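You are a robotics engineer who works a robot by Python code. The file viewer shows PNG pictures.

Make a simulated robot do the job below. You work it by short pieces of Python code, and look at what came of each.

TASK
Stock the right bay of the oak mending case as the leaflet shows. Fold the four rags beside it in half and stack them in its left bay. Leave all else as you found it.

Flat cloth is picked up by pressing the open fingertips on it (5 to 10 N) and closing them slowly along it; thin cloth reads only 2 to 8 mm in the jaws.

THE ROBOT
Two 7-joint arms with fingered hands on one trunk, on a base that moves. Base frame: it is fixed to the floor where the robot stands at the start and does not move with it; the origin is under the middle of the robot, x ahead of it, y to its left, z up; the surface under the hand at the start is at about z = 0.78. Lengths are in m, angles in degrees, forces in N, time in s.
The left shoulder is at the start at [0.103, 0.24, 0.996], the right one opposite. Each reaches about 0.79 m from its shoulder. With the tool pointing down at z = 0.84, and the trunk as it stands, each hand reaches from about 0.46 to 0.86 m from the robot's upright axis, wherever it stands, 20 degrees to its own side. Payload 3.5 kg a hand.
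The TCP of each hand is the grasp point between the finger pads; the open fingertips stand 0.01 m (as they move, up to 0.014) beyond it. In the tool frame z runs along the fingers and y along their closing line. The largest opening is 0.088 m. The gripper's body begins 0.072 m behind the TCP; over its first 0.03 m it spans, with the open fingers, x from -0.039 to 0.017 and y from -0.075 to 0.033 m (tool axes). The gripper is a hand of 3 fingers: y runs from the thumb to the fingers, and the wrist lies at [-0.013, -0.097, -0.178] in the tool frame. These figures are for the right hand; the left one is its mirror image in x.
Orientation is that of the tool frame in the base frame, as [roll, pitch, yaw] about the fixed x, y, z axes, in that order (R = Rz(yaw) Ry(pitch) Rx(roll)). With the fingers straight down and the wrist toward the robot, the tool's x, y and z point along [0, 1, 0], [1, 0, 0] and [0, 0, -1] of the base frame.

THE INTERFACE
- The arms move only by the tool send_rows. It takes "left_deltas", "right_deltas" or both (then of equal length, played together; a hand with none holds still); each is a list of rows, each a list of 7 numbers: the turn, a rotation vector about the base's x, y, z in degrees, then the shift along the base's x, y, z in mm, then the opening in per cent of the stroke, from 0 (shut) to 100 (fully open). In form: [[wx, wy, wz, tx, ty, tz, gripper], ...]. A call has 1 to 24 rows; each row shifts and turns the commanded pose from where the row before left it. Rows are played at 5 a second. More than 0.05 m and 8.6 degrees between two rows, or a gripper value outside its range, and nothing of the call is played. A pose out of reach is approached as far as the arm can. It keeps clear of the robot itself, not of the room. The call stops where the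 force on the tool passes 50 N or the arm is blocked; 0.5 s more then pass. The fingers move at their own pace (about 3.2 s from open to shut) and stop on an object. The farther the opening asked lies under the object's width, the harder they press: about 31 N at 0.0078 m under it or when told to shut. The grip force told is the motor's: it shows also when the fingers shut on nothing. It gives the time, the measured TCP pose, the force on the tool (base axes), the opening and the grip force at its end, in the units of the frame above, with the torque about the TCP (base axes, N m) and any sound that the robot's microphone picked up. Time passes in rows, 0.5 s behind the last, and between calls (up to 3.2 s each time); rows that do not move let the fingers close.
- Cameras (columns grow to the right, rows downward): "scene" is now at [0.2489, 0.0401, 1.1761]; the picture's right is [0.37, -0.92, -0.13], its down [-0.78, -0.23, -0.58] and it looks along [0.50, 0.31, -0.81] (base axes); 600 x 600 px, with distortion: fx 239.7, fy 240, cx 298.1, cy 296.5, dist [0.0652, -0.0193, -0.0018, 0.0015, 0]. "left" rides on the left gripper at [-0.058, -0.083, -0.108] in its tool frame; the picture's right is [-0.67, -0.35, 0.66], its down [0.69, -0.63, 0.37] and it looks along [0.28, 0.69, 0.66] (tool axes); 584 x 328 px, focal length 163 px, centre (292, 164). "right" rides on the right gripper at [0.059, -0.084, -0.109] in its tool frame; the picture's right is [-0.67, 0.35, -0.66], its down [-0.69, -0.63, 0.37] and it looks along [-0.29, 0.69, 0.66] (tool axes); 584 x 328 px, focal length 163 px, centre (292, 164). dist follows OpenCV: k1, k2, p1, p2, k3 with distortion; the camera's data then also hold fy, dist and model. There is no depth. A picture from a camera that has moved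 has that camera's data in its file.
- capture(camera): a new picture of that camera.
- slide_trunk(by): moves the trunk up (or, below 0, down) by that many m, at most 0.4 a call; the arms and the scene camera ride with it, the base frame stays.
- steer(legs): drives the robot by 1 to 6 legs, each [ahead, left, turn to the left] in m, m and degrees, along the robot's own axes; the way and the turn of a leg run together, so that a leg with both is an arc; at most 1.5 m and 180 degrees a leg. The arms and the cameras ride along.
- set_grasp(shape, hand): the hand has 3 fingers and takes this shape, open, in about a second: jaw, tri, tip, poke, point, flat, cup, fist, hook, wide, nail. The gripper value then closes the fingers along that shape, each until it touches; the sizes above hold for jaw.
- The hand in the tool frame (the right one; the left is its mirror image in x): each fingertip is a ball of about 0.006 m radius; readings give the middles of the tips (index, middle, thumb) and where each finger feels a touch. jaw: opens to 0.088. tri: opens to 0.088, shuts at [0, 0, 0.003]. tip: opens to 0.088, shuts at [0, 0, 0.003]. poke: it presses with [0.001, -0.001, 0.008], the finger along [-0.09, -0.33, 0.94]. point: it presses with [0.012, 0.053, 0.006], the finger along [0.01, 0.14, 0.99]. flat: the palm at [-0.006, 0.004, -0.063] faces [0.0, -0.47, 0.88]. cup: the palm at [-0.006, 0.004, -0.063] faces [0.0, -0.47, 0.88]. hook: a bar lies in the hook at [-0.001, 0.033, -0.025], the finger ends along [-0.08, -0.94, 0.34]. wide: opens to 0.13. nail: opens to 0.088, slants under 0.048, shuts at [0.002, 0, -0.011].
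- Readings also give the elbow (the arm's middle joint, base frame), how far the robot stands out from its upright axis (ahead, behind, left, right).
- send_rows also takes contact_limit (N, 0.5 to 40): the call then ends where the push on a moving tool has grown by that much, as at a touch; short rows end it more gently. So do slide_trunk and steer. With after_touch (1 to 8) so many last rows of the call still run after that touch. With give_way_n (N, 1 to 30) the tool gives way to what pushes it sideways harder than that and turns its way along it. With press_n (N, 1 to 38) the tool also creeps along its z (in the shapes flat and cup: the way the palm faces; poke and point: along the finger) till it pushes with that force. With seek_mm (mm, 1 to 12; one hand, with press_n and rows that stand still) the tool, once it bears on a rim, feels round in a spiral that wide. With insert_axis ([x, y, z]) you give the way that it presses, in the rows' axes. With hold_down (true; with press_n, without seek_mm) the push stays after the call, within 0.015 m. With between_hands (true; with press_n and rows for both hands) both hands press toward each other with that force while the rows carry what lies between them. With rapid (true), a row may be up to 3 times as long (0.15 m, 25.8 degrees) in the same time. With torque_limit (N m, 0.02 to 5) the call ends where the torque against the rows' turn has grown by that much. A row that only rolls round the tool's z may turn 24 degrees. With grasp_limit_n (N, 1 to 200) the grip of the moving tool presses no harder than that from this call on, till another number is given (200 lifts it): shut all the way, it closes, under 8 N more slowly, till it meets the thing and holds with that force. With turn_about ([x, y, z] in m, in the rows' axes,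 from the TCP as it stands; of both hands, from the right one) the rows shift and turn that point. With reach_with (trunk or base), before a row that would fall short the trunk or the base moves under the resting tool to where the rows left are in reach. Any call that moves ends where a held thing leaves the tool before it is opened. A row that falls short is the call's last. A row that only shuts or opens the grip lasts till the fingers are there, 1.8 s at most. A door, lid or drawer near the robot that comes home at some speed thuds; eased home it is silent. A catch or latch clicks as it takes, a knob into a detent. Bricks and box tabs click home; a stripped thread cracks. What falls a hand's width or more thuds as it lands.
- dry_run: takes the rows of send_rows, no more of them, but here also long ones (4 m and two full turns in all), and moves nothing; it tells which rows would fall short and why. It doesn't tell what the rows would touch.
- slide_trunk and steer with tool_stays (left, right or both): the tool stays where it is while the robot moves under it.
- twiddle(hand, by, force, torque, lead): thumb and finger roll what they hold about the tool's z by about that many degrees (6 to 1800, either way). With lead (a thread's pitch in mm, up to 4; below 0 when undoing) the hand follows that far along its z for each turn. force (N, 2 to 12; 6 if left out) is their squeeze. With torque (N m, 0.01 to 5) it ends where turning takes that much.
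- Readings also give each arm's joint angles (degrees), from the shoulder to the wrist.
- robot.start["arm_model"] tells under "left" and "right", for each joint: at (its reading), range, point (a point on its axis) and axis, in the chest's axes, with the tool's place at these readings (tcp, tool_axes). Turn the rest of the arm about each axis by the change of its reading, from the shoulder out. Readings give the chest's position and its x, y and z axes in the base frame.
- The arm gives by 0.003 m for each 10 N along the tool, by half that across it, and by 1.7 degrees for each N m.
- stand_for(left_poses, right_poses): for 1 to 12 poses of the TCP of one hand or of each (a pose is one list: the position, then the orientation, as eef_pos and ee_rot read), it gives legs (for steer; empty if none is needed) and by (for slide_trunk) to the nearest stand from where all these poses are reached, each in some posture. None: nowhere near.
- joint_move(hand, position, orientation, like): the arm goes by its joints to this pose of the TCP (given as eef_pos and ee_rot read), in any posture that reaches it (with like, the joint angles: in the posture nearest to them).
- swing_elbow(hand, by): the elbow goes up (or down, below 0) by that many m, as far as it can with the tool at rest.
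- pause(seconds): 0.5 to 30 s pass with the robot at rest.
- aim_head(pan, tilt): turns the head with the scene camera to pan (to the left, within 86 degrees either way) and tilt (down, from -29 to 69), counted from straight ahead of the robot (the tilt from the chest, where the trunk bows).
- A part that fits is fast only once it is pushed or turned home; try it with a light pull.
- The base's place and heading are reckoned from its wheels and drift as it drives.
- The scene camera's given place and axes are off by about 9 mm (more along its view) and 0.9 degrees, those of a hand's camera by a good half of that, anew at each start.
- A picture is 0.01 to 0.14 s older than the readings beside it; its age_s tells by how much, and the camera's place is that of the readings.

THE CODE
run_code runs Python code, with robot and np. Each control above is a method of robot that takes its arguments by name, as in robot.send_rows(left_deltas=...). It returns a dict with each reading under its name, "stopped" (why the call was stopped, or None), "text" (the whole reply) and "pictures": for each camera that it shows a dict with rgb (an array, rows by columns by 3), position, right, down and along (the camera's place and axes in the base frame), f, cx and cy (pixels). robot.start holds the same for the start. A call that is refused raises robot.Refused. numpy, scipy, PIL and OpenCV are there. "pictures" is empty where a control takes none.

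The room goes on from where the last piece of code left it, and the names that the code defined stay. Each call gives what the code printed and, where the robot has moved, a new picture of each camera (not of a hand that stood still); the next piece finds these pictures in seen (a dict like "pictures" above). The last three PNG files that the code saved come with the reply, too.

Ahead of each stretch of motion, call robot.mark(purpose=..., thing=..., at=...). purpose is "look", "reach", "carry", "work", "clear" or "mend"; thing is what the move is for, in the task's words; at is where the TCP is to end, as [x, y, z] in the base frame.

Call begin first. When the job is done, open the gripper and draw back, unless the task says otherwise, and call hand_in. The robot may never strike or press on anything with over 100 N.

Request:
begin()

```text
The code runs in /workdir/runs/start0.
time: 0.0
left_eef_pos: [0.4126, 0.3797, 0.8961]
left_ee_rot: [-179.9, 0.1, 90.0]
left_ft_force: [0.0, 0.0, 0.0]
left_torque: [0.0, 0.0, 0.0]
left_grip_width: 0.0877
left_grip_force: 0.0
left_shape: jaw
left_fingertips: [[-0.0047, 0.0494, 0.0019], [0.0093, 0.0503, 0.0034], [-0.0004, -0.0503, 0.0016]]
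left_joint angles: [-14.2, 82.1, 54.4, 136.7, 108.0, -94.5, 66.6]
left_elbow: [0.087, 0.542, 0.982]
right_eef_pos: [0.4659, 0.0317, 0.9768]
right_ee_rot: [-179.9, 0.0, 90.0]
right_ft_force: [0.0, 0.0, 0.0]
right_torque: [0.0, 0.0, 0.0]
right_grip_width: 0.0877
right_grip_force: 0.2
right_shape: jaw
right_fingertips: [[0.0047, 0.0496, 0.002], [-0.0096, 0.0503, 0.0031], [0.0003, -0.0504, 0.001]]
right_joint angles: [143.7, 43.7, -87.1, 114.3, -122.9, 99.9, -108.7]
right_elbow: [0.368, -0.266, 1.204]
trunk travel left (down, up): [-0.097, 0.357]
robot x, y, heading: [-0.0015, -0.0034, 0.1]
stands out: [0.53, 0.24, 0.61, 0.32]
chest position: [0.0728, 0.0016, 1.0057]
chest axes: [[0.9434, -0.0005, -0.3316], [0.0, 1.0, -0.0016], [0.3316, 0.0015, 0.9434]]
head pan, tilt: [23.1, 36.5]
at 0 s; pictures: scene, right, left
```

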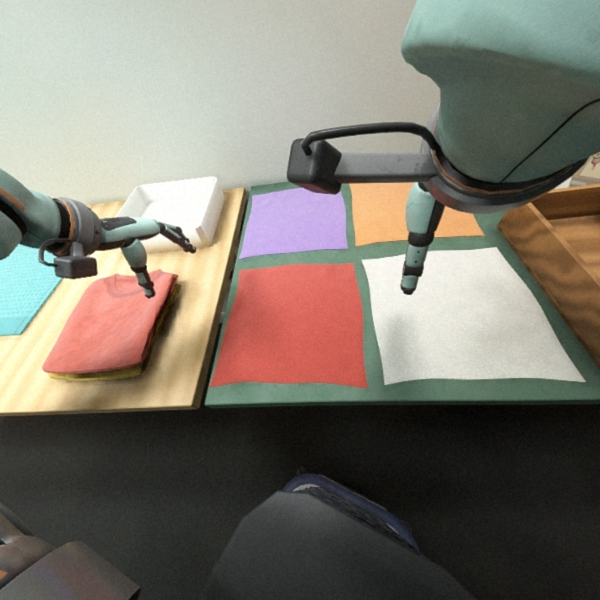

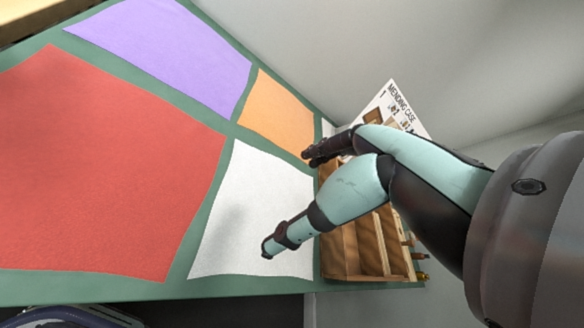

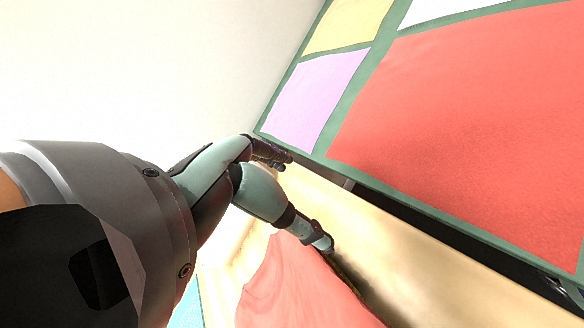

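```python
import json
from PIL import Image
print({k:v for k,v in robot.start.items() if k not in('pictures','text')})
print({k:v for k,v in robot.start['pictures']['scene'].items() if k!='rgb'})
S0=robot.start['pictures']
robot.mark(purpose="look",thing="mending case and leaflet",at=[0.4659,0.0317,0.9768])
r=robot.aim_head(pan=-35,tilt=30)
print(r['text'])
```

```text
{'stopped': None, 'time': 0.0, 'left_eef_pos': [0.4126, 0.3797, 0.8961], 'left_ee_rot': [-179.9, 0.1, 90.0], 'left_ft_force': [0.0, 0.0, 0.0], 'left_torque': [0.0, 0.0, 0.0], 'left_grip_width': 0.0877, 'left_grip_force': 0.0, 'left_shape': 'jaw', 'left_fingertips': [[-0.0047, 0.0494, 0.0019], [0.0093, 0.0503, 0.0034], [-0.0004, -0.0503, 0.0016]], 'left_joint angles': [-14.2, 82.1, 54.4, 136.7, 108.0, -94.5, 66.6], 'left_elbow': [0.087, 0.542, 0.982], 'right_eef_pos': [0.4659, 0.0317, 0.9768], 'right_ee_rot': [-179.9, 0.0, 90.0], 'right_ft_force': [0.0, 0.0, 0.0], 'right_torque': [0.0, 0.0, 0.0], 'right_grip_width': 0.0877, 'right_grip_force': 0.2, 'right_shape': 'jaw', 'right_fingertips': [[0.0047, 0.0496, 0.002], [-0.0096, 0.0503, 0.0031], [0.0003, -0.0504, 0.001]], 'right_joint angles': [143.7, 43.7, -87.1, 114.3, -122.9, 99.9, -108.7], 'right_elbow': [0.368, -0.266, 1.204], 'trunk travel left (down, up)': [-0.097, 0.357], 'robot x, y, heading': [-0.0015, -0.0034, 0.1], 'stands out': [0.53, 0.24, 0.61, 0.32], 'chest position': [0.0728, 0.0016, 1.0057], 'chest axes': [[0.9434, -0.0005, -0.3316], [0.0, 1.0, -0.0016], [0.3316, 0.0015, 0.9434]], 'head pan, tilt': [23.1, 36.5], 'arm_model': {'left': {'at': [-14.22, 82.11, 54.41, 136.7, 108.01, -94.49, 66.64], 'range': [[-66.0, 170.0], [-23.0, 147.0], [-147.0, 147.0], [2.0, 144.0], [-164.0, 164.0], [-164.0, 164.0], [-172.0, 172.0]], 'point': [[0.036, 0.1715,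 0.0005], [0.031, 0.2387, 0.0012], [0.0216, 0.3278, -0.01], [0.0211, 0.5404, -0.0173], [0.0882, 0.5077, 0.0429], [0.2019, 0.3894, 0.1472], [0.2478, 0.3894, 0.1168]], 'axis': [[0.0016, -0.9549, -0.2969], [0.9702, 0.0734, -0.2311], [0.1042, -0.9868, 0.1239], [0.6615, -0.0242, -0.7496], [-0.5852, 0.6085, -0.5361], [-0.856, -0.3424, -0.3873], [-0.8338, -0.0007, 0.5521]], 'slides': [False, False, False, False, False, False, False], 'tcp': [0.3526, 0.3769, 0.0118], 'tool_axes': [[0.0003, 1.0, 0.0017], [0.9427, -0.0008, 0.3336], [0.3336, 0.0015, -0.9427]]}, 'right': {'at': [143.66, 43.69, -87.09, 114.26, -122.93, 99.9, -108.66], 'range': [[-66.0, 170.0], [-23.0, 147.0], [-147.0, 147.0], [2.0, 144.0], [-164.0, 164.0], [-164.0, 164.0], [-172.0, 172.0]], 'point': [[0.0362, -0.1746, 0.0], [0.0479, -0.2314, 0.0343], [0.0955, -0.2507, 0.1086], [0.2131, -0.2679, 0.2851], [0.2283, -0.1732, 0.2863], [0.2256, 0.0156, 0.2401], [0.2715, 0.0157, 0.2097]], 'axis': [[-0.0006, -0.9558, 0.2941], [0.8077, -0.1739, -0.5634], [0.5274, -0.2142, 0.8222], [-0.82, 0.1249, 0.5586], [-0.014, 0.9713, -0.2377], [-0.0368, 0.2797, -0.9594], [0.8333, 0.0015, -0.5529]], 'slides': [False, False, False, False, False, False, False], 'tcp': [0.3762, 0.0287, 0.1047], 'tool_axes': [[-0.0001, 1.0, 0.0027], [0.943, -0.0008, 0.3327], [0.3327, 0.0026, -0.943]]}}}
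{'position': array([0.2489, 0.0401, 1.1761]), 'right': array([ 0.3704, -0.9199, -0.1287]), 'down': array([-0.7828, -0.2345, -0.5765]), 'along': array([ 0.5001,  0.3143, -0.8069]), 'f': 239.7, 'cx': 298.1, 'cy': 296.5, 'fy': 240.0, 'dist': array([ 0.0652, -0.0193, -0.0018,  0.0015,  0.    ]), 'model': 'radial', 'age_s': 0.024}
time: 1.7
left_eef_pos: [0.4125, 0.3795, 0.8962]
left_ee_rot: [-179.9, 0.2, 90.0]
left_ft_force: [-0.1, 0.1, 1.0]
left_torque: [0.0, -0.01, 0.0]
left_grip_width: 0.0877
left_grip_force: 0.1
left_shape: jaw
left_fingertips: [[-0.0047, 0.0494, 0.0019], [0.0093, 0.0503, 0.0034], [-0.0004, -0.0503, 0.0016]]
left_joint angles: [-14.2, 82.1, 54.4, 136.7, 108.1, -94.5, 66.7]
left_elbow: [0.087, 0.542, 0.982]
right_eef_pos: [0.4656, 0.0317, 0.9767]
right_ee_rot: [-179.8, 0.1, 90.0]
right_ft_force: [0.7, 0.3, 0.9]
right_torque: [-0.07, 0.12, 0.0]
right_grip_width: 0.0877
right_grip_force: 0.1
right_shape: jaw
right_fingertips: [[0.0047, 0.0496, 0.002], [-0.0096, 0.0503, 0.0031], [0.0003, -0.0504, 0.001]]
right_joint angles: [143.7, 43.6, -87.1, 114.2, -122.9, 99.9, -108.7]
right_elbow: [0.368, -0.2661, 1.205]
trunk travel left (down, up): [-0.097, 0.357]
robot x, y, heading: [-0.0015, -0.0034, 0.1]
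stands out: [0.53, 0.24, 0.61, 0.32]
chest position: [0.0728, 0.0015, 1.0057]
chest axes: [[0.9434, -0.0005, -0.3316], [0.0, 1.0, -0.0015], [0.3316, 0.0014, 0.9434]]
head pan, tilt: [-34.9, 29.9]
at 2 s; pictures: scene
```

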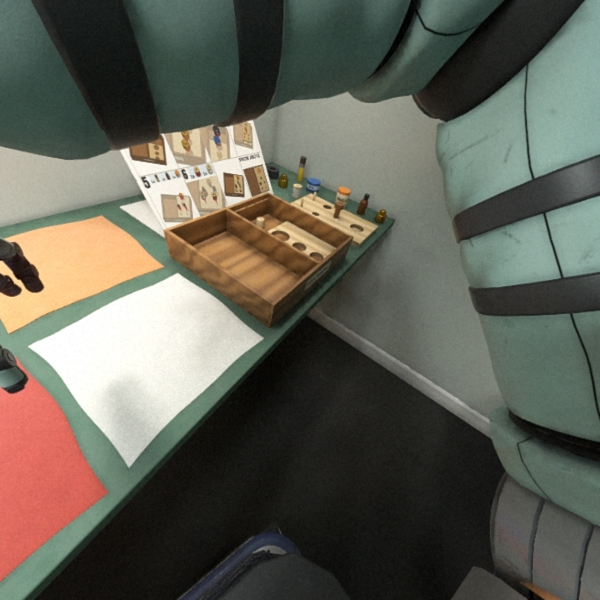

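```python
import cv2, numpy as np
from scipy.spatial.transform import Rotation as Rot
np.set_printoptions(precision=4,suppress=True,linewidth=160)
def ray(c,u,v):
    if 'dist' in c and c.get('dist') is not None:
        K=np.array([[c['f'],0,c['cx']],[0,c.get('fy',c['f']),c['cy']],[0,0,1.]])
        p=cv2.undistortPointsIter(np.array([[[u,v]]],float),K,np.array(c['dist'],float),None,None,(cv2.TERM_CRITERIA_COUNT|cv2.TERM_CRITERIA_EPS,100,1e-9))[0,0]
    else: p=[(u-c['cx'])/c['f'],(v-c['cy'])/c['f']]
    d=p[0]*np.array(c['right'])+p[1]*np.array(c['down'])+np.array(c['along'])
    return d/np.linalg.norm(d)
def onz(c,u,v,z):
    d=ray(c,u,v);o=np.array(c['position']);return o+d*(z-o[2])/d[2]
def proj(c,P):
    P=np.atleast_2d(np.array(P,float))-np.array(c['position'])
    X=np.stack([P@np.array(c['right']),P@np.array(c['down']),P@np.array(c['along'])],1)
    K=np.array([[c['f'],0,c['cx']],[0,c.get('fy',c['f']),c['cy']],[0,0,1.]])
    d=np.array(c['dist'],float) if c.get('dist') is not None else np.zeros(5)
    return cv2.projectPoints(X,np.zeros(3),np.zeros(3),K,d)[0][:,0]
def tri(obs):
    A=np.zeros((3,3));b=np.zeros(3)
    for c,u,v in obs:
        d=ray(c,u,v);M=np.eye(3)-np.outer(d,d);A+=M;b+=M@np.array(c['position'])
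    P=np.linalg.solve(A,b)
    return P,[np.round(proj(c,P)[0]-[u,v],1) for c,u,v in obs]
def crop(c,x0,y0,x1,y1,s,name,grid=True):
    im=c['rgb'] if isinstance(c,dict) else c
    a=cv2.resize(np.ascontiguousarray(im[y0:y1,x0:x1]),None,fx=s,fy=s,interpolation=cv2.INTER_CUBIC)
    if grid:
        st=10 if s>=6 else 20 if s>=3 else 50
        for x in range(-(-x0//st)*st,x1,st):
            X=int((x-x0+.5)*s);cv2.line(a,(X,0),(X,6),(255,0,0),1);cv2.putText(a,str(x),(X-10,18),0,.36,(255,0,0),1)
        for y in range(-(-y0//st)*st,y1,st):
            Y=int((y-y0+.5)*s);cv2.line(a,(0,Y),(6,Y),(255,0,0),1);cv2.putText(a,str(y),(8,Y+4),0,.36,(255,0,0),1)
    Image.fromarray(a).save(name)
def ortho(c,x0,x1,y0,y1,z,res=0.001,name=None,step=0.05):
    xs=np.arange(x1,x0,-res);ys=np.arange(y1,y0,-res)
    X,Y=np.meshgrid(xs,ys,indexing='ij')
    P=np.stack([X.ravel(),Y.ravel(),np.full(X.size,z)],1)
    uv=proj(c,P).astype(np.float32)
    bad=((P-np.array(c['position']))@np.array(c['along']))/np.linalg.norm(P-np.array(c['position']),axis=1)<0.42
    uv[bad]=-100
    a=cv2.remap(np.ascontiguousarray(c['rgb']),uv[:,0].reshape(X.shape),uv[:,1].reshape(X.shape),cv2.INTER_CUBIC)
    if name:
        b=a.copy();o=b.copy()
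        for x in np.arange(np.ceil(x0/step)*step,x1,step):
            r_=int(round((x1-x)/res));cv2.line(o,(0,r_),(b.shape[1],r_),(0,255,255),1)
        for y in np.arange(np.ceil(y0/step)*step,y1,step):
            c_=int(round((y1-y)/res));cv2.line(o,(c_,0),(c_,b.shape[0]),(0,255,255),1)
        b=cv2.addWeighted(b,.72,o,.28,0)
        for x in np.arange(np.ceil(x0/step)*step,x1,step):
            r_=int(round((x1-x)/res));cv2.putText(b,'%.2f'%x,(2,r_-2),0,.4,(0,0,255),1)
        for y in np.arange(np.ceil(y0/step)*step,y1,step):
            c_=int(round((y1-y)/res));cv2.putText(b,'%.2f'%y,(c_+1,12),0,.4,(0,0,255),1)
        Image.fromarray(b).save(name)
    return a
S1=seen['scene']
ortho(S0['scene'],0.25,1.1,-0.5,0.7,0.78,0.001,'o0.png')
ortho(S1,0.25,1.1,-1.0,0.2,0.78,0.001,'o1.png')
crop(S1,110,110,410,340,4,'c1.png')
```

```text
at 2 s; pictures: o0.png, o1.png, c1.png
```

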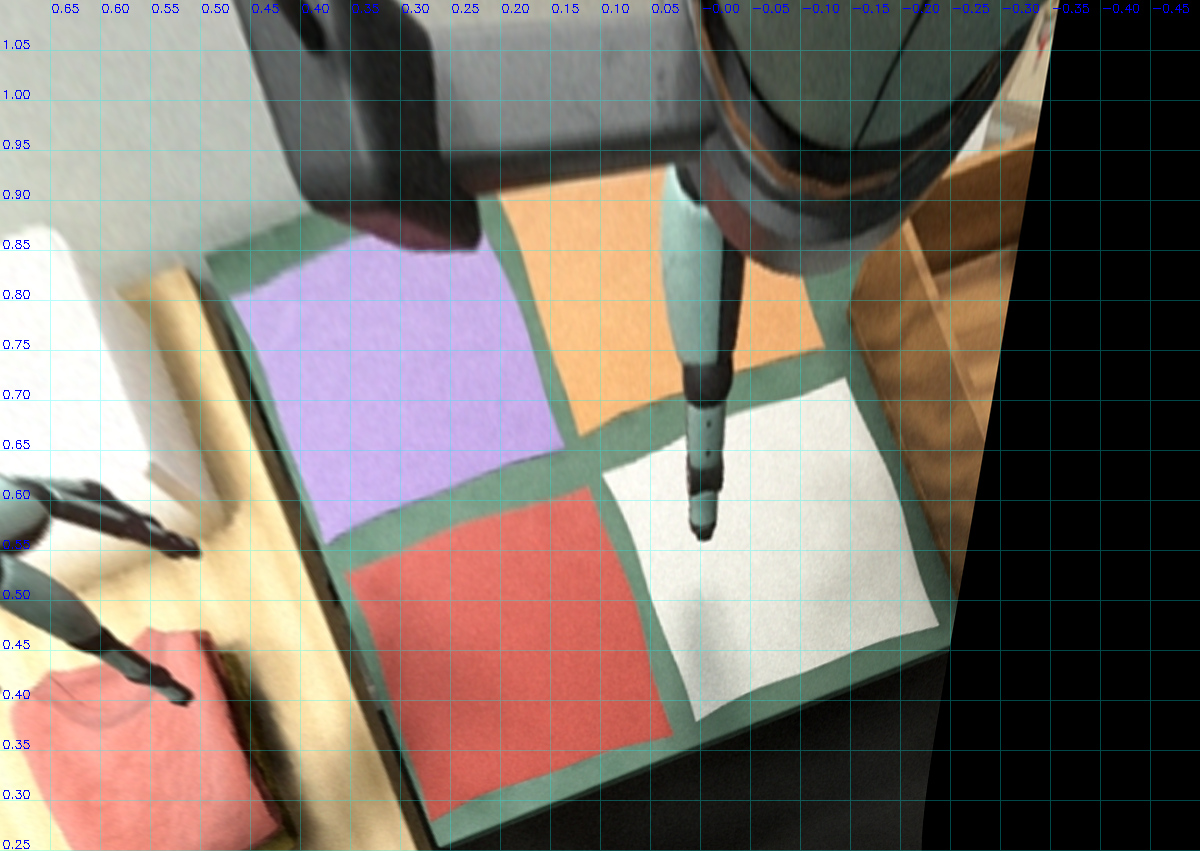

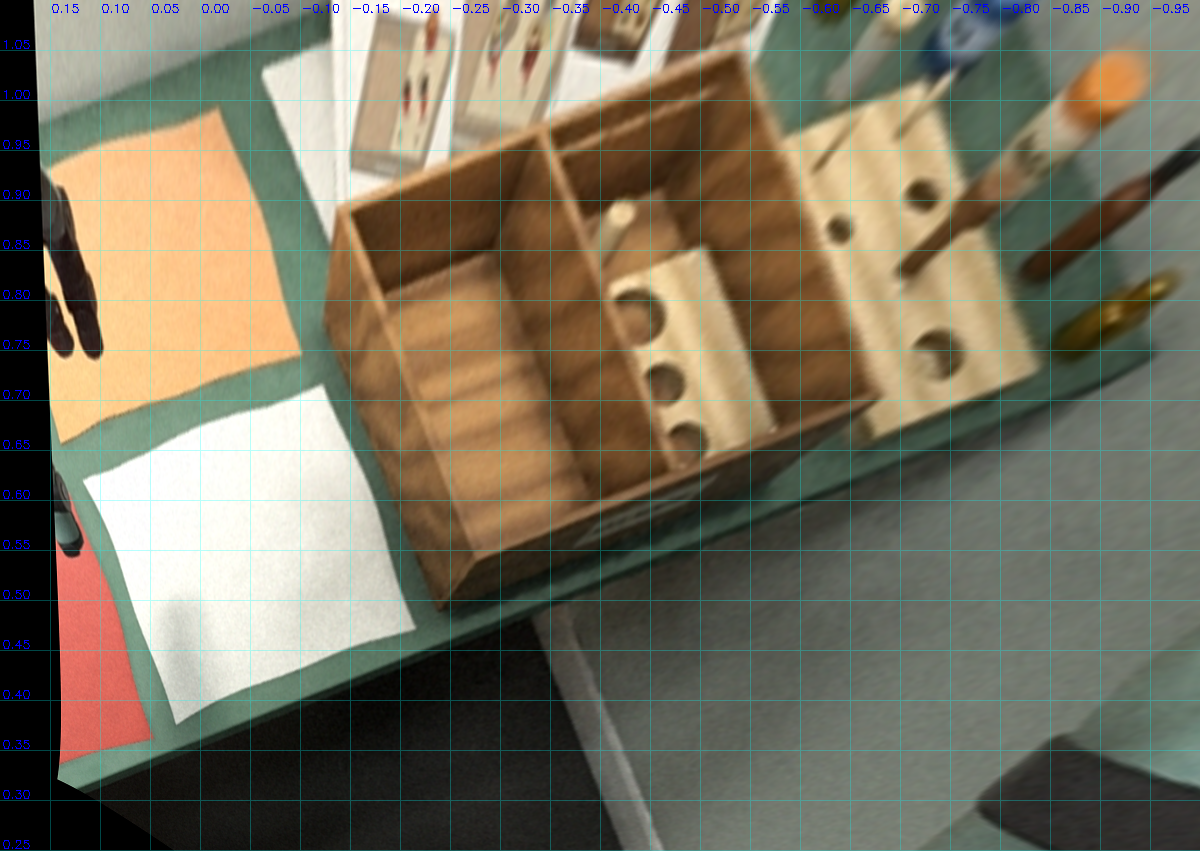

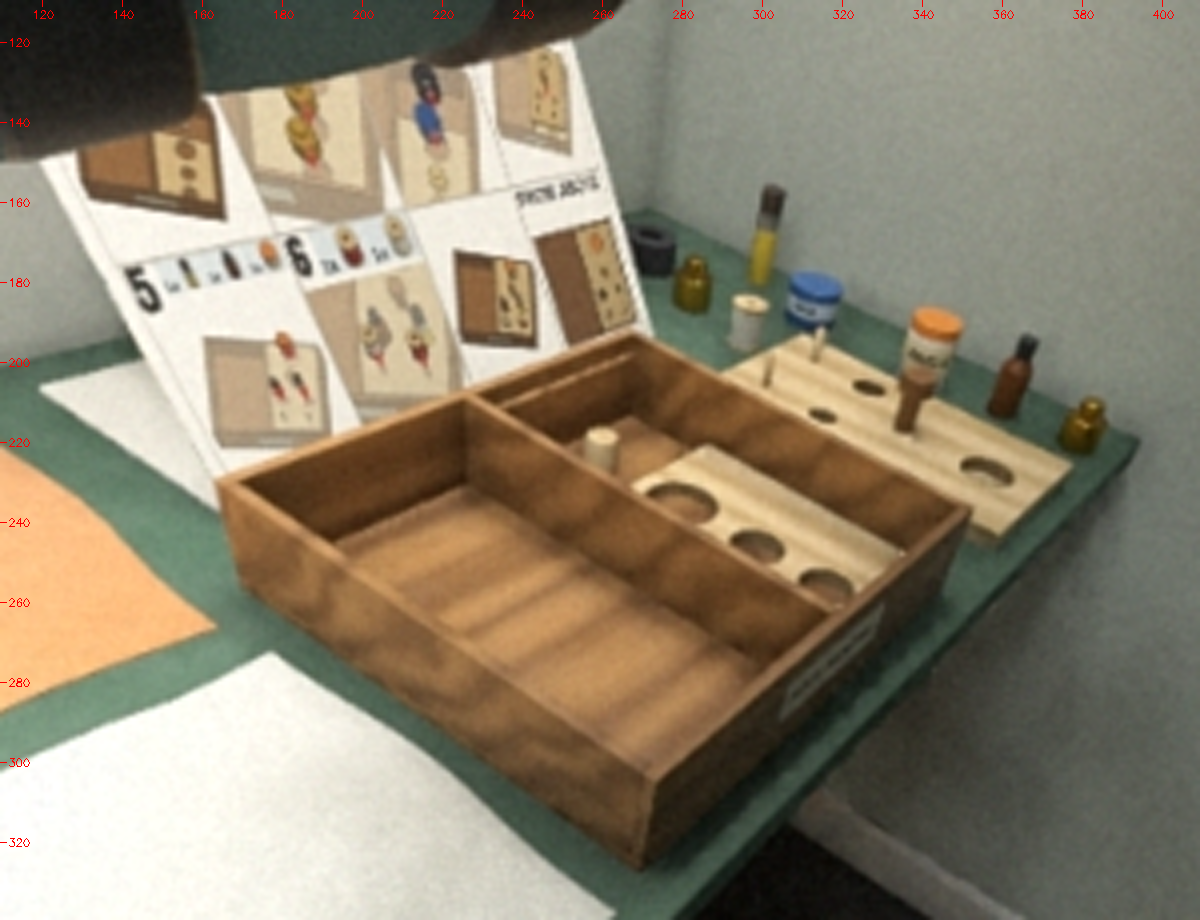

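```python
a=onz(S0['scene'],206,404,0.78);b=onz(S0['scene'],598,400,0.78);c_=onz(S1,394,219,0.78);d_=onz(S1,2,598,0.78)
print(a,b,c_,d_)
e=c_-a;print(np.degrees(np.arctan2(e[0],-e[1])))
TH=np.radians(22.0)
RT=Rot.from_euler('z',TH).as_matrix()
def toT(p): return RT.T@np.array(p,float)
def toB(p): return RT@np.array(p,float)
for p in (a,b,c_,d_): print(toT(p))
for uv in [(312,316),(400,372),(490,433)]: print('skirt',toT(onz(S1,*uv,0.0)))
for uv in [(269,162),(394,219)]: print('corner',toT(onz(S1,*uv,0.78)))
for uv in [(280,532),(300,555),(200,575)]: print('base',onz(S1,*uv,0.3))
def camT(c):
    c=dict(c)
    for k in('position','right','down','along'): c[k]=toT(c[k])
    return c
ortho(camT(S1),0.25,1.05,-1.3,0.0,0.78,0.001,'o1.png')
crop(S0['right'],300,60,450,300,4,'c1.png')
```

```text
[0.2547 0.2587 0.78  ] [ 0.453  -0.2478  0.78  ] [ 0.7474 -0.9551  0.78  ] [0.3214 0.1409 0.78  ]
22.092775471547615
[0.3331 0.1445 0.78  ]
[ 0.3272 -0.3994  0.78  ]
[ 0.3352 -1.1655  0.78  ]
[0.3508 0.0103 0.78  ]
skirt [ 0.5144 -1.161   0.    ]
skirt [-0.0988 -1.1724  0.    ]
skirt [-0.5829 -1.1597  0.    ]
corner [ 0.9748 -1.1478  0.78  ]
corner [ 0.3352 -1.1655  0.78  ]
base [ 0.1872 -0.1656  0.3   ]
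base [ 0.1245 -0.1877  0.3   ]
base [0.2296 0.0246 0.3   ]
at 2 s; pictures: o1.png, c1.png
```

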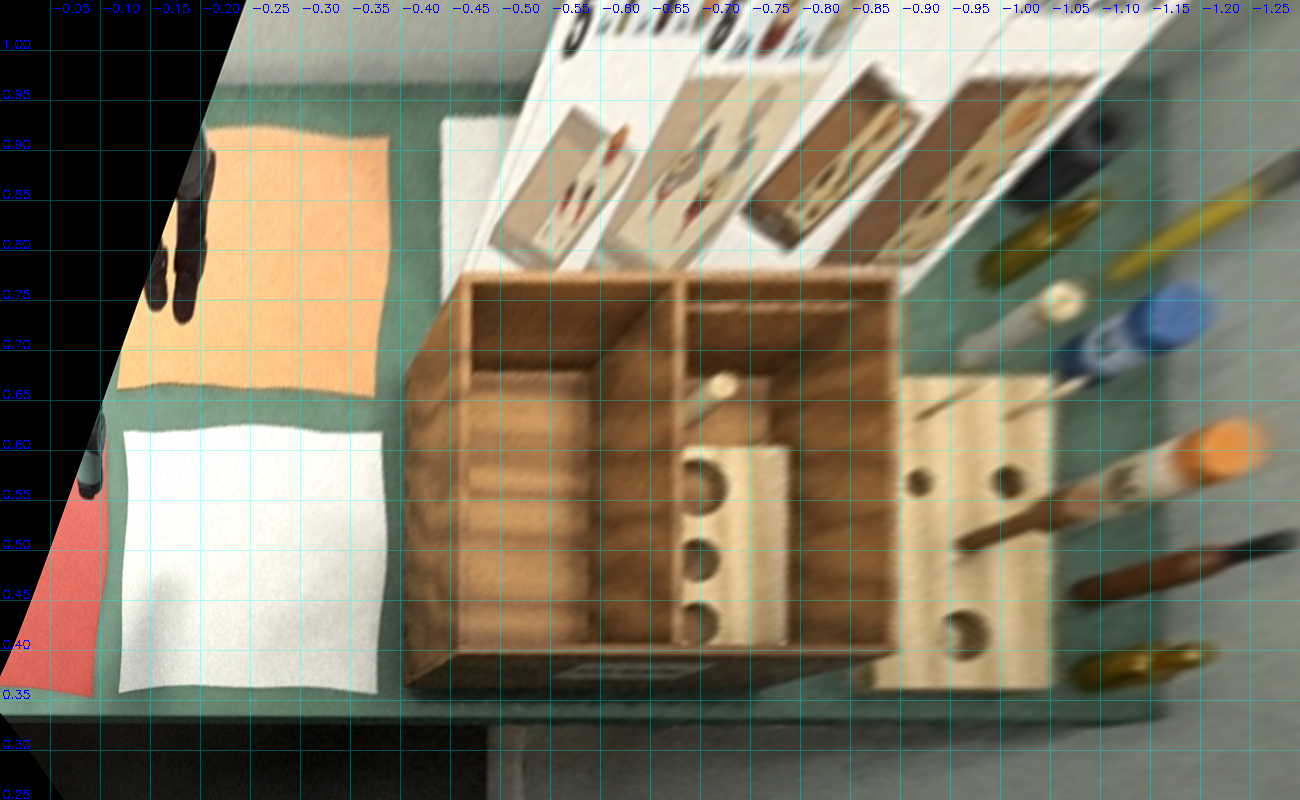

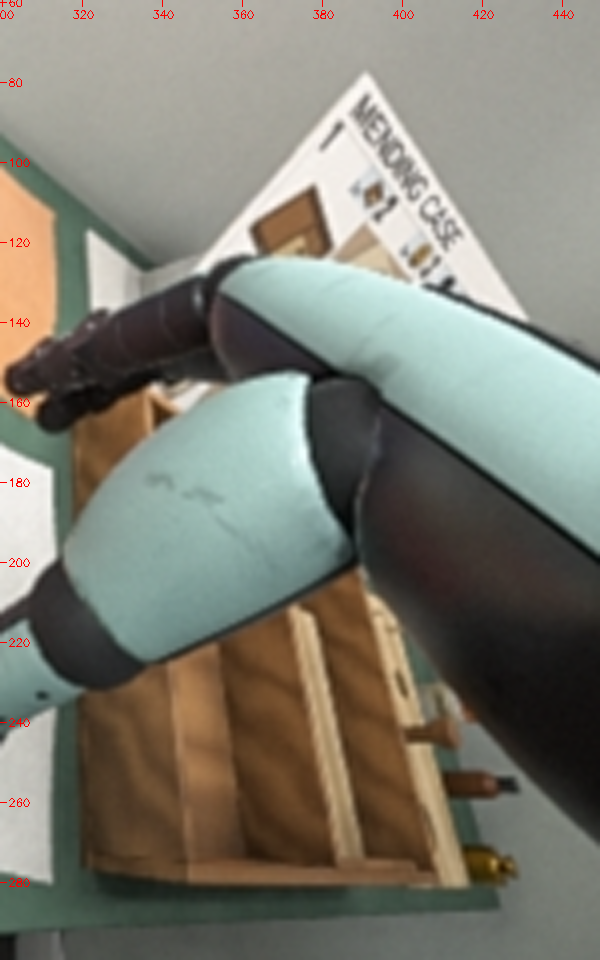

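```python
from scipy.optimize import least_squares
AM=robot.start['arm_model']
def fk(h,q,full=False):
    m=AM[h];R=np.eye(3);t=np.zeros(3);pts=[];axs=[]
    for i in range(7):
        p=np.array(m['point'][i]);a=np.array(m['axis'][i]);a=a/np.linalg.norm(a)
        pts.append(R@p+t);axs.append(R@a)
        th=np.radians(q[i]-m['at'][i]);K=np.array([[0,-a[2],a[1]],[a[2],0,-a[0]],[-a[1],a[0],0]])
        Ri=np.eye(3)+np.sin(th)*K+(1-np.cos(th))*K@K
        t=R@(p-Ri@p)+t;R=R@Ri
    P=R@np.array(m['tcp'])+t;Rt=R@np.array(m['tool_axes']).T
    return (P,Rt,np.array(pts),np.array(axs)) if full else (P,Rt)
def chest(r): return np.array(r['chest position']),np.array(r['chest axes']).T
def fkw(h,q,ch):
    P,R,pts,axs=fk(h,q,True);c,C=ch
    return C@P+c,C@R,pts@C.T+c
def ik(h,P,R,ch,q0,w=0.0005):
    c,C=ch;Pc=C.T@(np.array(P)-c);Rc=C.T@R
    rg=np.array(AM[h]['range']);q0=np.clip(q0,rg[:,0]+2.1,rg[:,1]-2.1)
    def f(q):
        p,r_=fk(h,q)
        return np.r_[(p-Pc)*10,Rot.from_matrix(r_@Rc.T).as_rotvec()*2,(q-q0)*w*0.1]
    s=least_squares(f,q0,bounds=(rg[:,0]+2,rg[:,1]-2))
    e=f(s.x);return s.x,np.linalg.norm(e[:3])/10,np.degrees(np.linalg.norm(e[3:6])/2)
def eul(e): return Rot.from_euler('xyz',e,degrees=True).as_matrix()
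def toeul(R): return Rot.from_matrix(R).as_euler('xyz',degrees=True)
def Rz(a): return Rot.from_euler('z',a,degrees=True).as_matrix()
def Ry(a): return Rot.from_euler('y',a,degrees=True).as_matrix()
def Rx(a): return Rot.from_euler('x',a,degrees=True).as_matrix()
RD=eul([180,0,90])
ch=chest(r)
for h in('left','right'):
    print(fkw(h,r[h+'_joint angles'],ch))
rng=np.random.default_rng(0)
def allik(h,P,R,ch,n=25):
    rg=np.array(AM[h]['range']);out=[]
    for i in range(n):
        q,e,ea=ik(h,P,R,ch,rng.uniform(rg[:,0],rg[:,1]))
        if e<1e-3 and ea<0.5: out.append(q)
    return out
for dz in (0,0.15):
  ch2=(ch[0]+[0,0,dz],ch[1])
  print(dz)
  for q in sorted(allik('right',[0.55,-0.3,0.9],RD,ch2,30),key=lambda q:q[0]):
    print(np.round(q),fkw('right',q,ch2)[2][3])
```

```text
(array([0.4092, 0.378 , 0.8993]), array([[ 0.0005,  1.    ,  0.0013],
       [ 1.    , -0.0005, -0.0018],
       [-0.0018,  0.0013, -1.    ]]), array([[0.1069, 0.173 , 0.994 ],
       [0.1024, 0.2402, 0.9962],
       [0.0899, 0.3293, 0.9886],
       [0.087 , 0.5419, 0.9815],
       [0.1702, 0.5092, 1.0161],
       [0.3121, 0.391 , 1.077 ],
       [0.3453, 0.3909, 1.0331]]))
(array([0.4623, 0.0306, 0.9797]), array([[-0.0001,  0.9999,  0.0011],
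       [ 1.    ,  0.0001,  0.0003],
       [ 0.0003,  0.0012, -1.    ]]), array([[ 0.107 , -0.1731,  0.994 ],
       [ 0.1294, -0.2299,  1.0225],
       [ 0.1989, -0.2489,  1.0769],
       [ 0.3684, -0.2656,  1.2045],
       [ 0.383 , -0.1709,  1.2005],
       [ 0.3651,  0.0178,  1.1574],
       [ 0.3983,  0.0178,  1.1135]]))
0
[ -28.  126.   50.  114. -112.   58. -140.] [ 0.225  -0.4763  1.1393]
[-19. 129.  38. 114. 100. -53.  71.] [ 0.2234 -0.4663  1.1566]
[ -2. 145.  12. 115. 107. -32.  64.] [ 0.2213 -0.4089  1.2177]
[  -2.  145.   12.  115.  -90.   32. -133.] [ 0.2212 -0.4089  1.2177]
[  -2.  145.   12.  115.  -90.   32. -133.] [ 0.2212 -0.4089  1.2177]
[  54.   56.    2.  119.  103. -137.   87.] [ 0.3014 -0.4538  0.8788]
[  55.   43.   10.  119.  112. -162.   97.] [ 0.3228 -0.4039  0.8386]
[  55.   43.   10.  119.  112. -162.   97.] [ 0.3228 -0.4039  0.8386]
[  57.   77.  -14.  120. -149.  107. -168.] [ 0.2692 -0.5021  0.9644]
[  58.   79.  -16.  120.   99. -105.   80.] [ 0.2666 -0.5044  0.973 ]
[  78.   94.  -46.  121. -130.   83. -150.] [ 0.2463 -0.5106  1.0525]
[ 87. -12.  57. 121.  68. 162.  55.] [ 0.3811 -0.1146  0.8826]
[ 104.   97.  -77.  122. -125.   74. -145.] [ 0.2396 -0.5047  1.0901]
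[ 128.   97. -104.  122. -123.   67. -141.] [ 0.2363 -0.4974  1.116 ]
[142. -12. 121. 121.  86.  87.  71.] [ 0.3513 -0.0467  1.1158]
[161.   5. 145. 120. -62. -56. -78.] [ 0.3185 -0.1048  1.2235]
[161.   5. 145. 120. -62. -56. -78.] [ 0.3185 -0.1048  1.2235]
0.15
[-43. 141.  35. 113.  56. -34. 103.] [ 0.2882 -0.4362  1.2781]
[-38. 145.  27. 113.  51. -29. 110.] [ 0.2952 -0.4182  1.2935]
[  34.   38.    4.  119.   68. -115.   60.] [ 0.2331 -0.4074  0.9193]
[ 35.  29.   9. 119. 162. 122. 152.] [ 0.2372 -0.3679  0.8964]
[ 35.  29.   9. 119. 162. 122. 152.] [ 0.2372 -0.3679  0.8964]
[  39.   13.   19.  119.   59. -130.   44.] [ 0.2496 -0.2938  0.8759]
[  39.   12.   20.  119.   58. -130.   44.] [ 0.2507 -0.2885  0.8754]
[ 56. -14.  46. 120. 120. 129.  96.] [ 0.2902 -0.1455  0.9103]
[  59.  -16.   50.  120.   29. -127.    5.] [ 0.2952 -0.1326  0.9193]
[ 63.  86. -55. 120.  68. -67.  83.] [ 0.2557 -0.5111  1.1427]
[ 65.  87. -58. 121.  67. -66.  84.] [ 0.2571 -0.5105  1.1484]
[ 66. -21.  59. 121. 115. 123.  88.] [ 0.3074 -0.1038  0.9448]
[  66.  -21.   59.  121.   20. -123.   -6.] [ 0.3075 -0.1038  0.9449]
[  66.  -21.   59.  121.   20. -123.   -6.] [ 0.3075 -0.1038  0.9449]
[ 84.  90. -81. 121.  64. -59.  88.] [ 0.2671 -0.5037  1.1849]
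[ 84.  90. -82. 121.  64. -59.  88.] [ 0.2673 -0.5035  1.1858]
[ 88.  90. -86. 121.  63. -57.  89.] [ 0.2694 -0.5016  1.1924]
[ 114.   88. -118.  121. -148.   48. -109.] [ 0.2846 -0.4838  1.2357]
[116. -21. 121. 121. -14. -90. -60.] [ 0.3671 -0.0436  1.1302]
[ 119.   86. -124.  120.   55.  -46.   98.] [ 0.2886 -0.4781  1.2456]
[ 119.   86. -124.  120. -149.   46. -106.] [ 0.2887 -0.478   1.2458]
[ 134.   79. -145.  120. -153.   38.  -90.] [ 0.3061 -0.4496  1.2833]
[134.  -5. 145. 120. 116.  69.  56.] [ 0.3861 -0.0814  1.2347]
[134.  -5. 145. 120. 116.  69.  56.] [ 0.3861 -0.0814  1.2347]
at 2 s; pictures: none, as the robot has not moved
```

```python
def brief(r,hs=('left','right')):
    print('t',r['time'],'stopped',r['stopped'],'base',r['robot x, y, heading'],'out',r['stands out'],'trunk',r['trunk travel left (down, up)'])
    for h in hs:
        print(h,r[h+'_eef_pos'],r[h+'_ee_rot'],'F',r[h+'_ft_force'],'T',r[h+'_torque'],'w',r[h+'_grip_width'],'gf',r[h+'_grip_force'],'q',r[h+'_joint angles'],'elb',r[h+'_elbow'])
    known=('time','left_','right_','trunk travel','robot x','stands out','chest','head pan')
    for l in r['text'].split('\n'):
        if l and (not l.startswith(known) or 'touch' in l): print('  >>',l)
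robot.mark(purpose="reach",thing="mending case",at=[0.466,0.032,1.097])
r=robot.slide_trunk(by=0.12)
brief(r);print(r['chest position'],r['chest axes'])
ch=chest(r)
for q in sorted(allik('right',[0.45,-0.27,1.02],RD,ch,30),key=lambda q:q[0]):
    print(np.round(q),fkw('right',q,ch)[2][3])
```

```text
t 3.7 stopped None base [-0.0015, -0.0034, 0.1] out [0.53, 0.23, 0.61, 0.31] trunk [-0.217, 0.237]
left [0.4136, 0.3802, 1.0144] [-179.8, -0.2, 90.0] F [-0.6, -2.1, 0.4] T [0.07, -0.21, 0.23] w 0.0877 gf 0.0 q [-15.2, 96.4, 32.0, 128.0, 98.0, -75.1, 63.1] elb [0.069, 0.539, 1.177]
right [0.4673, 0.0327, 1.0948] [-179.8, -0.1, 90.0] F [0.0, -0.5, 2.0] T [-0.03, 0.11, 0.02] w 0.0877 gf 0.0 q [134.9, 39.5, -97.0, 105.9, -117.0, 84.3, -108.0] elb [0.311, -0.254, 1.35]
[0.0186, 0.0019, 1.1394] [[0.9883, -0.0003, -0.1527], [0.0, 1.0, -0.0017], [0.1527, 0.0017, 0.9883]]
[-15. 141.  20. 127.  90. -39.  86.] [ 0.1553 -0.4247  1.3504]
[-13. 145.  16. 127.  89. -34.  86.] [ 0.155  -0.4094  1.3629]
[-13. 145.  16. 127.  89. -34.  86.] [ 0.155  -0.4094  1.3629]
[ -13.  145.   16.  127. -108.   34. -112.] [ 0.155  -0.4094  1.363 ]
[ -13.  145.   16.  127. -108.   34. -112.] [ 0.155  -0.4094  1.363 ]
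[ -13.  145.   16.  127. -108.   34. -112.] [ 0.155  -0.4094  1.363 ]
[ -13.  145.   16.  127. -108.   34. -112.] [ 0.155  -0.4094  1.363 ]
[  43.   69.  -11.  131.  100. -119.   93.] [ 0.211  -0.4966  1.0691]
[  48.   79.  -21.  132.   98. -104.   91.] [ 0.1982 -0.5115  1.1193]
[  50.   81.  -24.  132. -146.  101. -152.] [ 0.1956 -0.5133  1.1301]
[ 53.  85. -29. 132.  96. -97.  90.] [ 0.1919 -0.5151  1.1473]
[  99.   96.  -84.  134. -132.   74. -132.] [ 0.1765 -0.5054  1.2401]
[ 123.   95. -112.  134.   86.  -66.   90.] [ 0.1738 -0.495   1.2708]
[ 150.   88. -145.  132. -127.   53. -117.] [ 0.1722 -0.4686  1.3215]
[ 150.   88. -145.  132. -127.   53. -117.] [ 0.1722 -0.4686  1.3215]
at 4 s; pictures: scene, right, left
```

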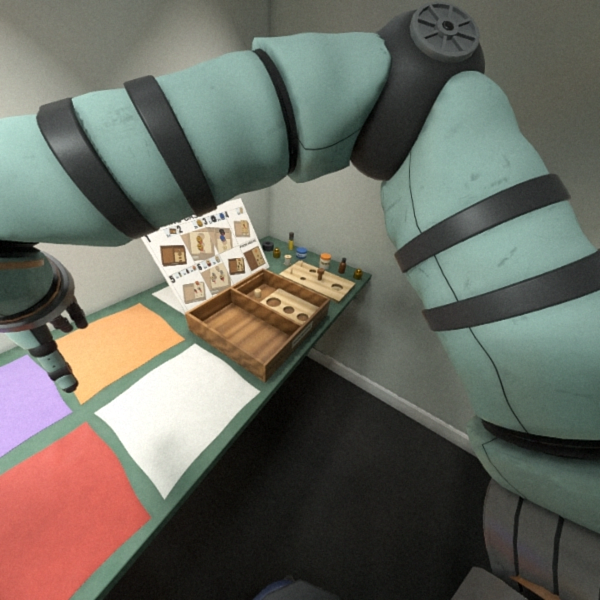

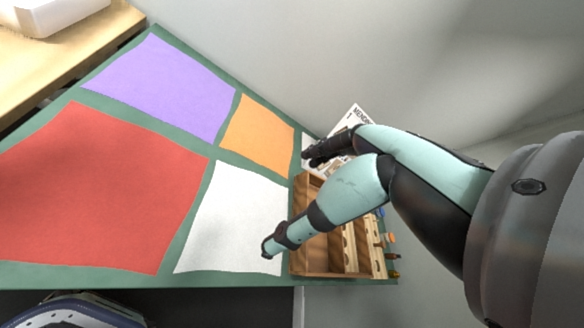

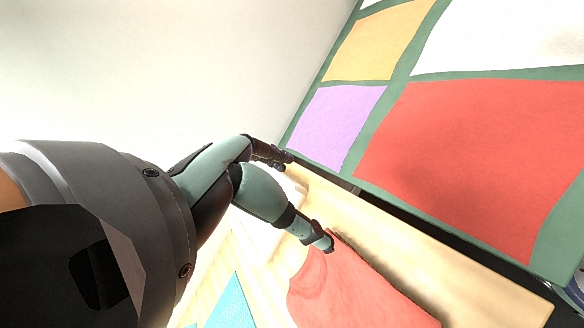

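```python
robot.mark(purpose="reach",thing="mending case",at=[0.47,-0.28,1.02])
try:
    r=robot.joint_move(hand='right',position=[0.47,-0.28,1.02],orientation=[180,0,90],like=[43,65,-9,128,100,-119,90])
    brief(r)
except robot.Refused as e: print(e)
```

```text
t 8.4 stopped None base [-0.0015, -0.0034, 0.1] out [0.53, 0.23, 0.61, 0.57] trunk [-0.217, 0.237]
left [0.4127, 0.3793, 1.0163] [-179.9, -0.2, 90.0] F [0.3, -2.6, 0.2] T [0.12, -0.04, 0.3] w 0.0877 gf 0.2 q [-15.3, 96.1, 32.3, 128.0, 98.2, -75.4, 63.0] elb [0.0681, 0.539, 1.177]
right [0.47, -0.2796, 1.0203] [179.9, 0.3, 90.0] F [0.0, 0.2, 0.6] T [-0.01, 0.05, 0.0] w 0.0877 gf 0.1 q [43.2, 66.3, -10.1, 127.4, 99.2, -119.7, 89.4] elb [0.217, -0.491, 1.06]
at 8 s; pictures: scene, right
```

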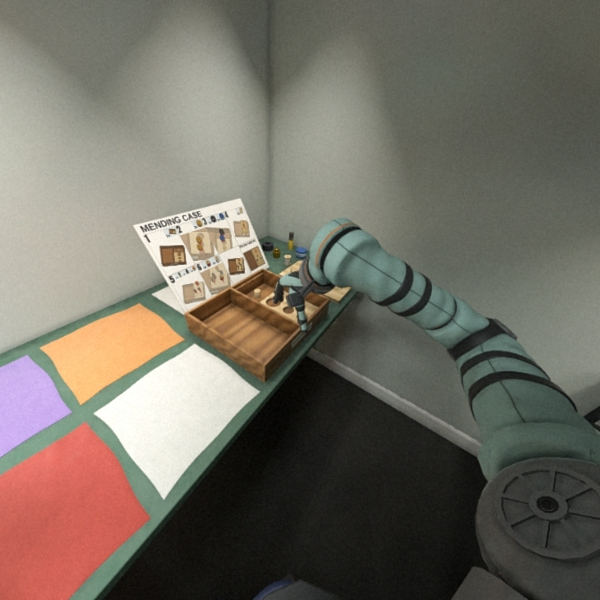

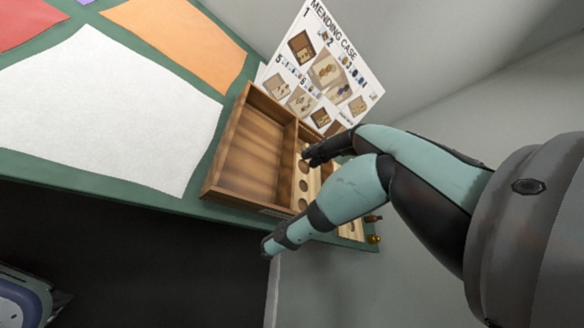

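```python
S2=seen['scene'];R2=seen['right']
print(S2['position'])
for z in (0,0.4,0.8): print(toT(onz(S2,595,420,z)))
crop(S2,120,185,320,325,6,'c1.png')
crop(R2,240,0,400,150,6,'c2.png')
crop(S2,500,350,600,480,5,'c3.png')
```

```text
[ 0.1548 -0.0577  1.3519]
[-1.0485 -1.8001  0.    ]
[-0.7022 -1.3005  0.4   ]
[-0.3559 -0.8009  0.8   ]
at 8 s; pictures: c1.png, c2.png, c3.png
```

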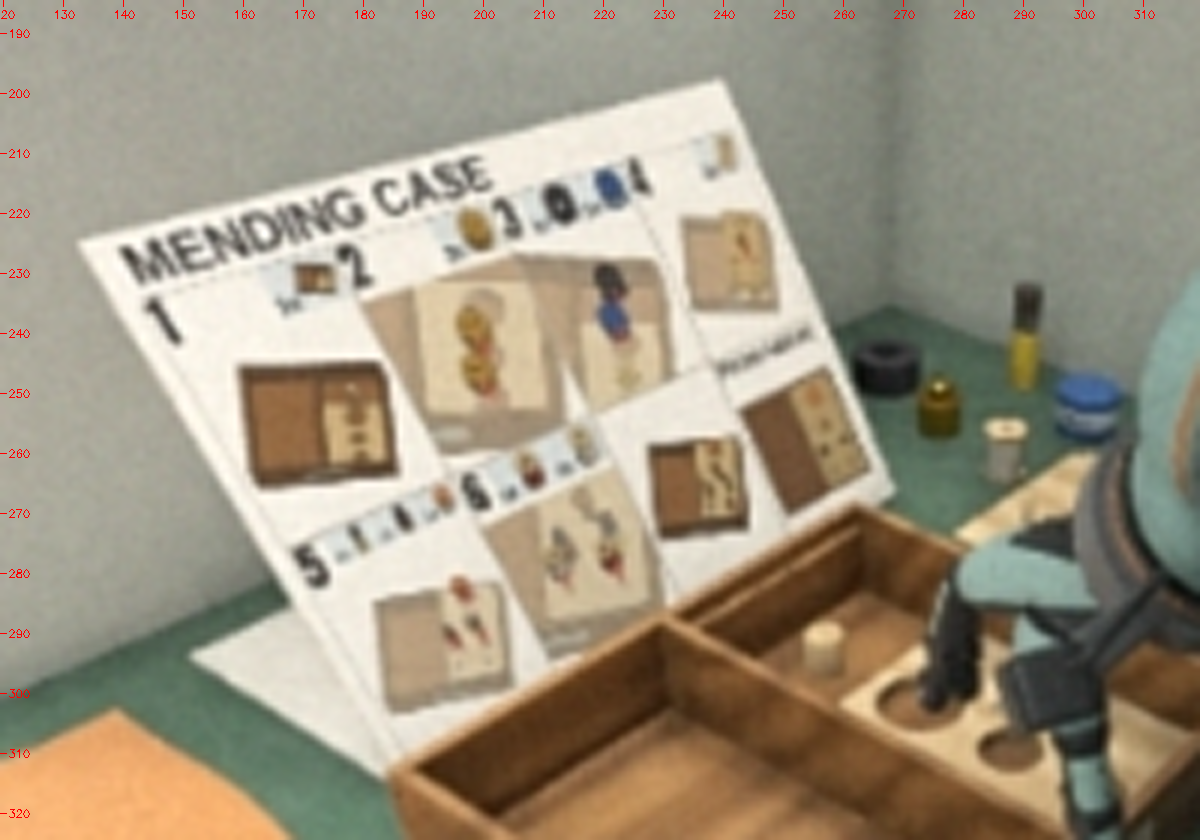

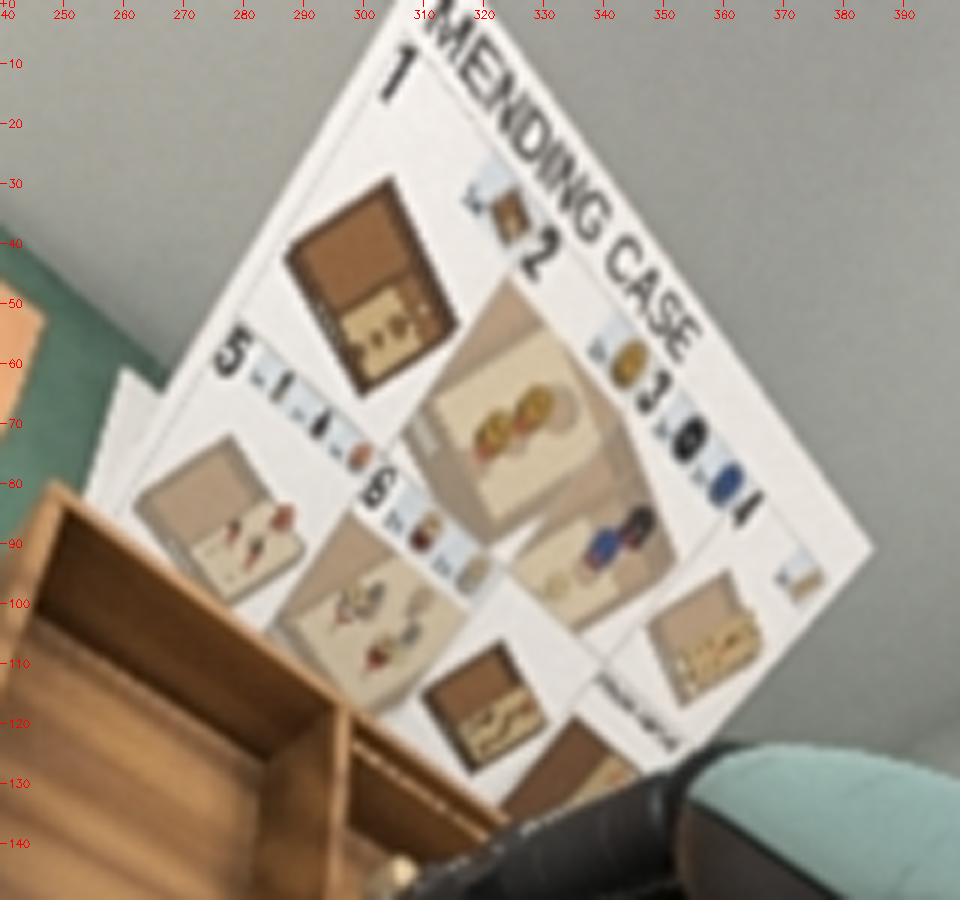

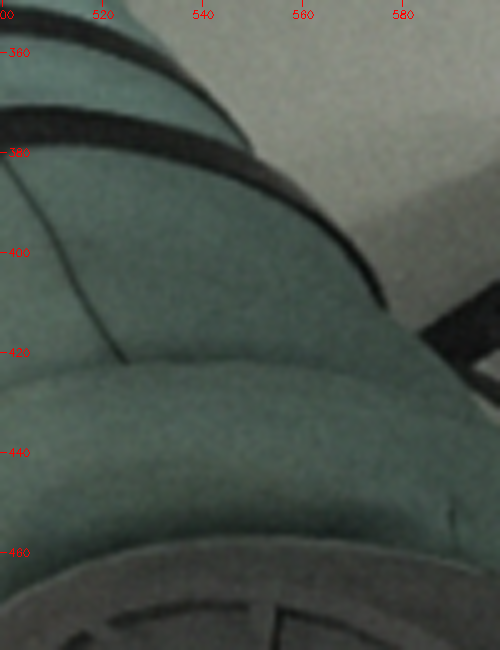

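```python
def leg_to(r,xT,yT,hd):
    x,y,h=r['robot x, y, heading'];t=toB([xT,yT,0])[:2]-[x,y];dth=hd-h
    v=Rz(-(h+dth/2))[:2,:2]@t
    a=np.radians(dth)/2
    if abs(a)>1e-6: v=v*a/np.sin(a)
    return [float(v[0]),float(v[1]),float(dth)]
L=leg_to(r,0.03,-0.51,22);print(L)
robot.mark(purpose="reach",thing="mending case",at=list(toB([0.5,-0.79,1.02])))
r=robot.steer(legs=[L]);brief(r)
print(toT(r['robot x, y, heading'][:2]+[0]))
r=robot.aim_head(pan=-15,tilt=28)
```

```text
[0.12923861309228404, -0.49497416586764353, 21.9]
t 11.8 stopped None base [0.2177, -0.4549, 21.6] out [0.53, 0.25, 0.61, 0.57] trunk [-0.217, 0.238]
left [0.4637, 0.0479, 1.0168] [-179.9, 0.0, 111.6] F [0.0, -1.2, 0.7] T [-0.08, 0.06, 0.11] w 0.0877 gf 0.0 q [-15.2, 96.0, 32.4, 127.9, 98.4, -75.4, 62.8] elb [0.084, 0.07, 1.176]
right [0.7595, -0.5441, 1.0202] [-179.9, -0.2, 111.6] F [0.8, 0.1, 0.7] T [-0.09, 0.05, 0.04] w 0.0877 gf 0.0 q [43.0, 66.3, -9.8, 127.3, 99.5, -119.5, 89.1] elb [0.601, -0.833, 1.059]
[ 0.0314 -0.5033  0.    ]
at 13 s; pictures: scene, right, left
```

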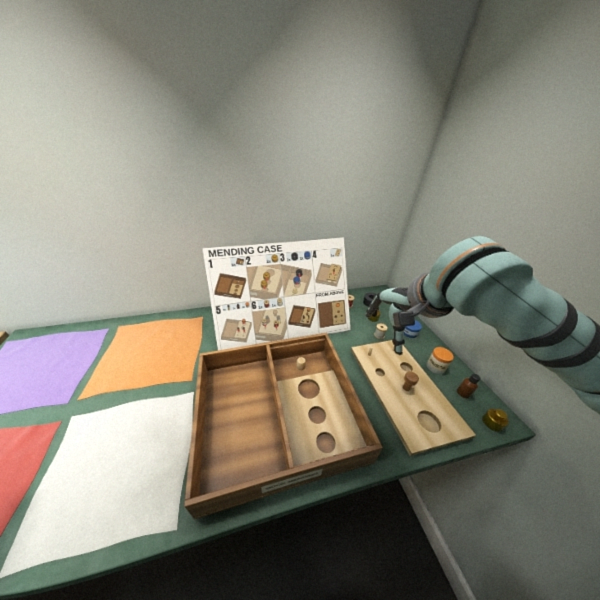

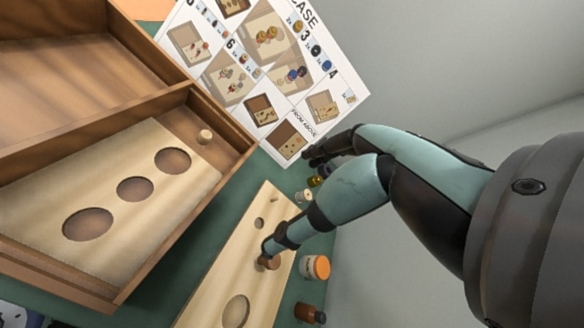

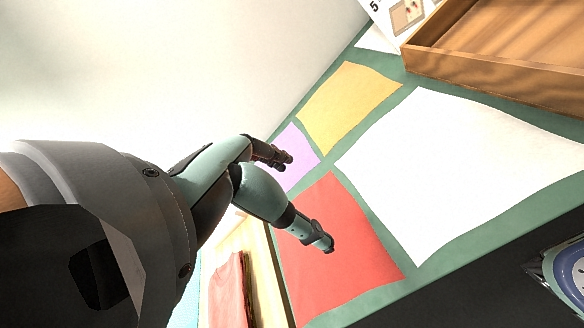

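```python
def cap(cam,n=6):
    ims=[]
    for i in range(n):
        x=robot.capture(camera=cam);c=dict(x['pictures'][cam]);ims.append(c['rgb'].astype(np.float32))
    c['rgb']=np.clip(np.mean(ims,0)+.5,0,255).astype(np.uint8);c['T']=False
    return camT(c)
S3=cap('scene');R3=cap('right')
crop(S3,195,230,365,355,7,'c1.png')
crop(R3,150,0,380,180,5,'c2.png')
crop(S3,250,280,540,490,4,'c3.png')
```

```text
at 13 s; pictures: c1.png, c2.png, c3.png
```

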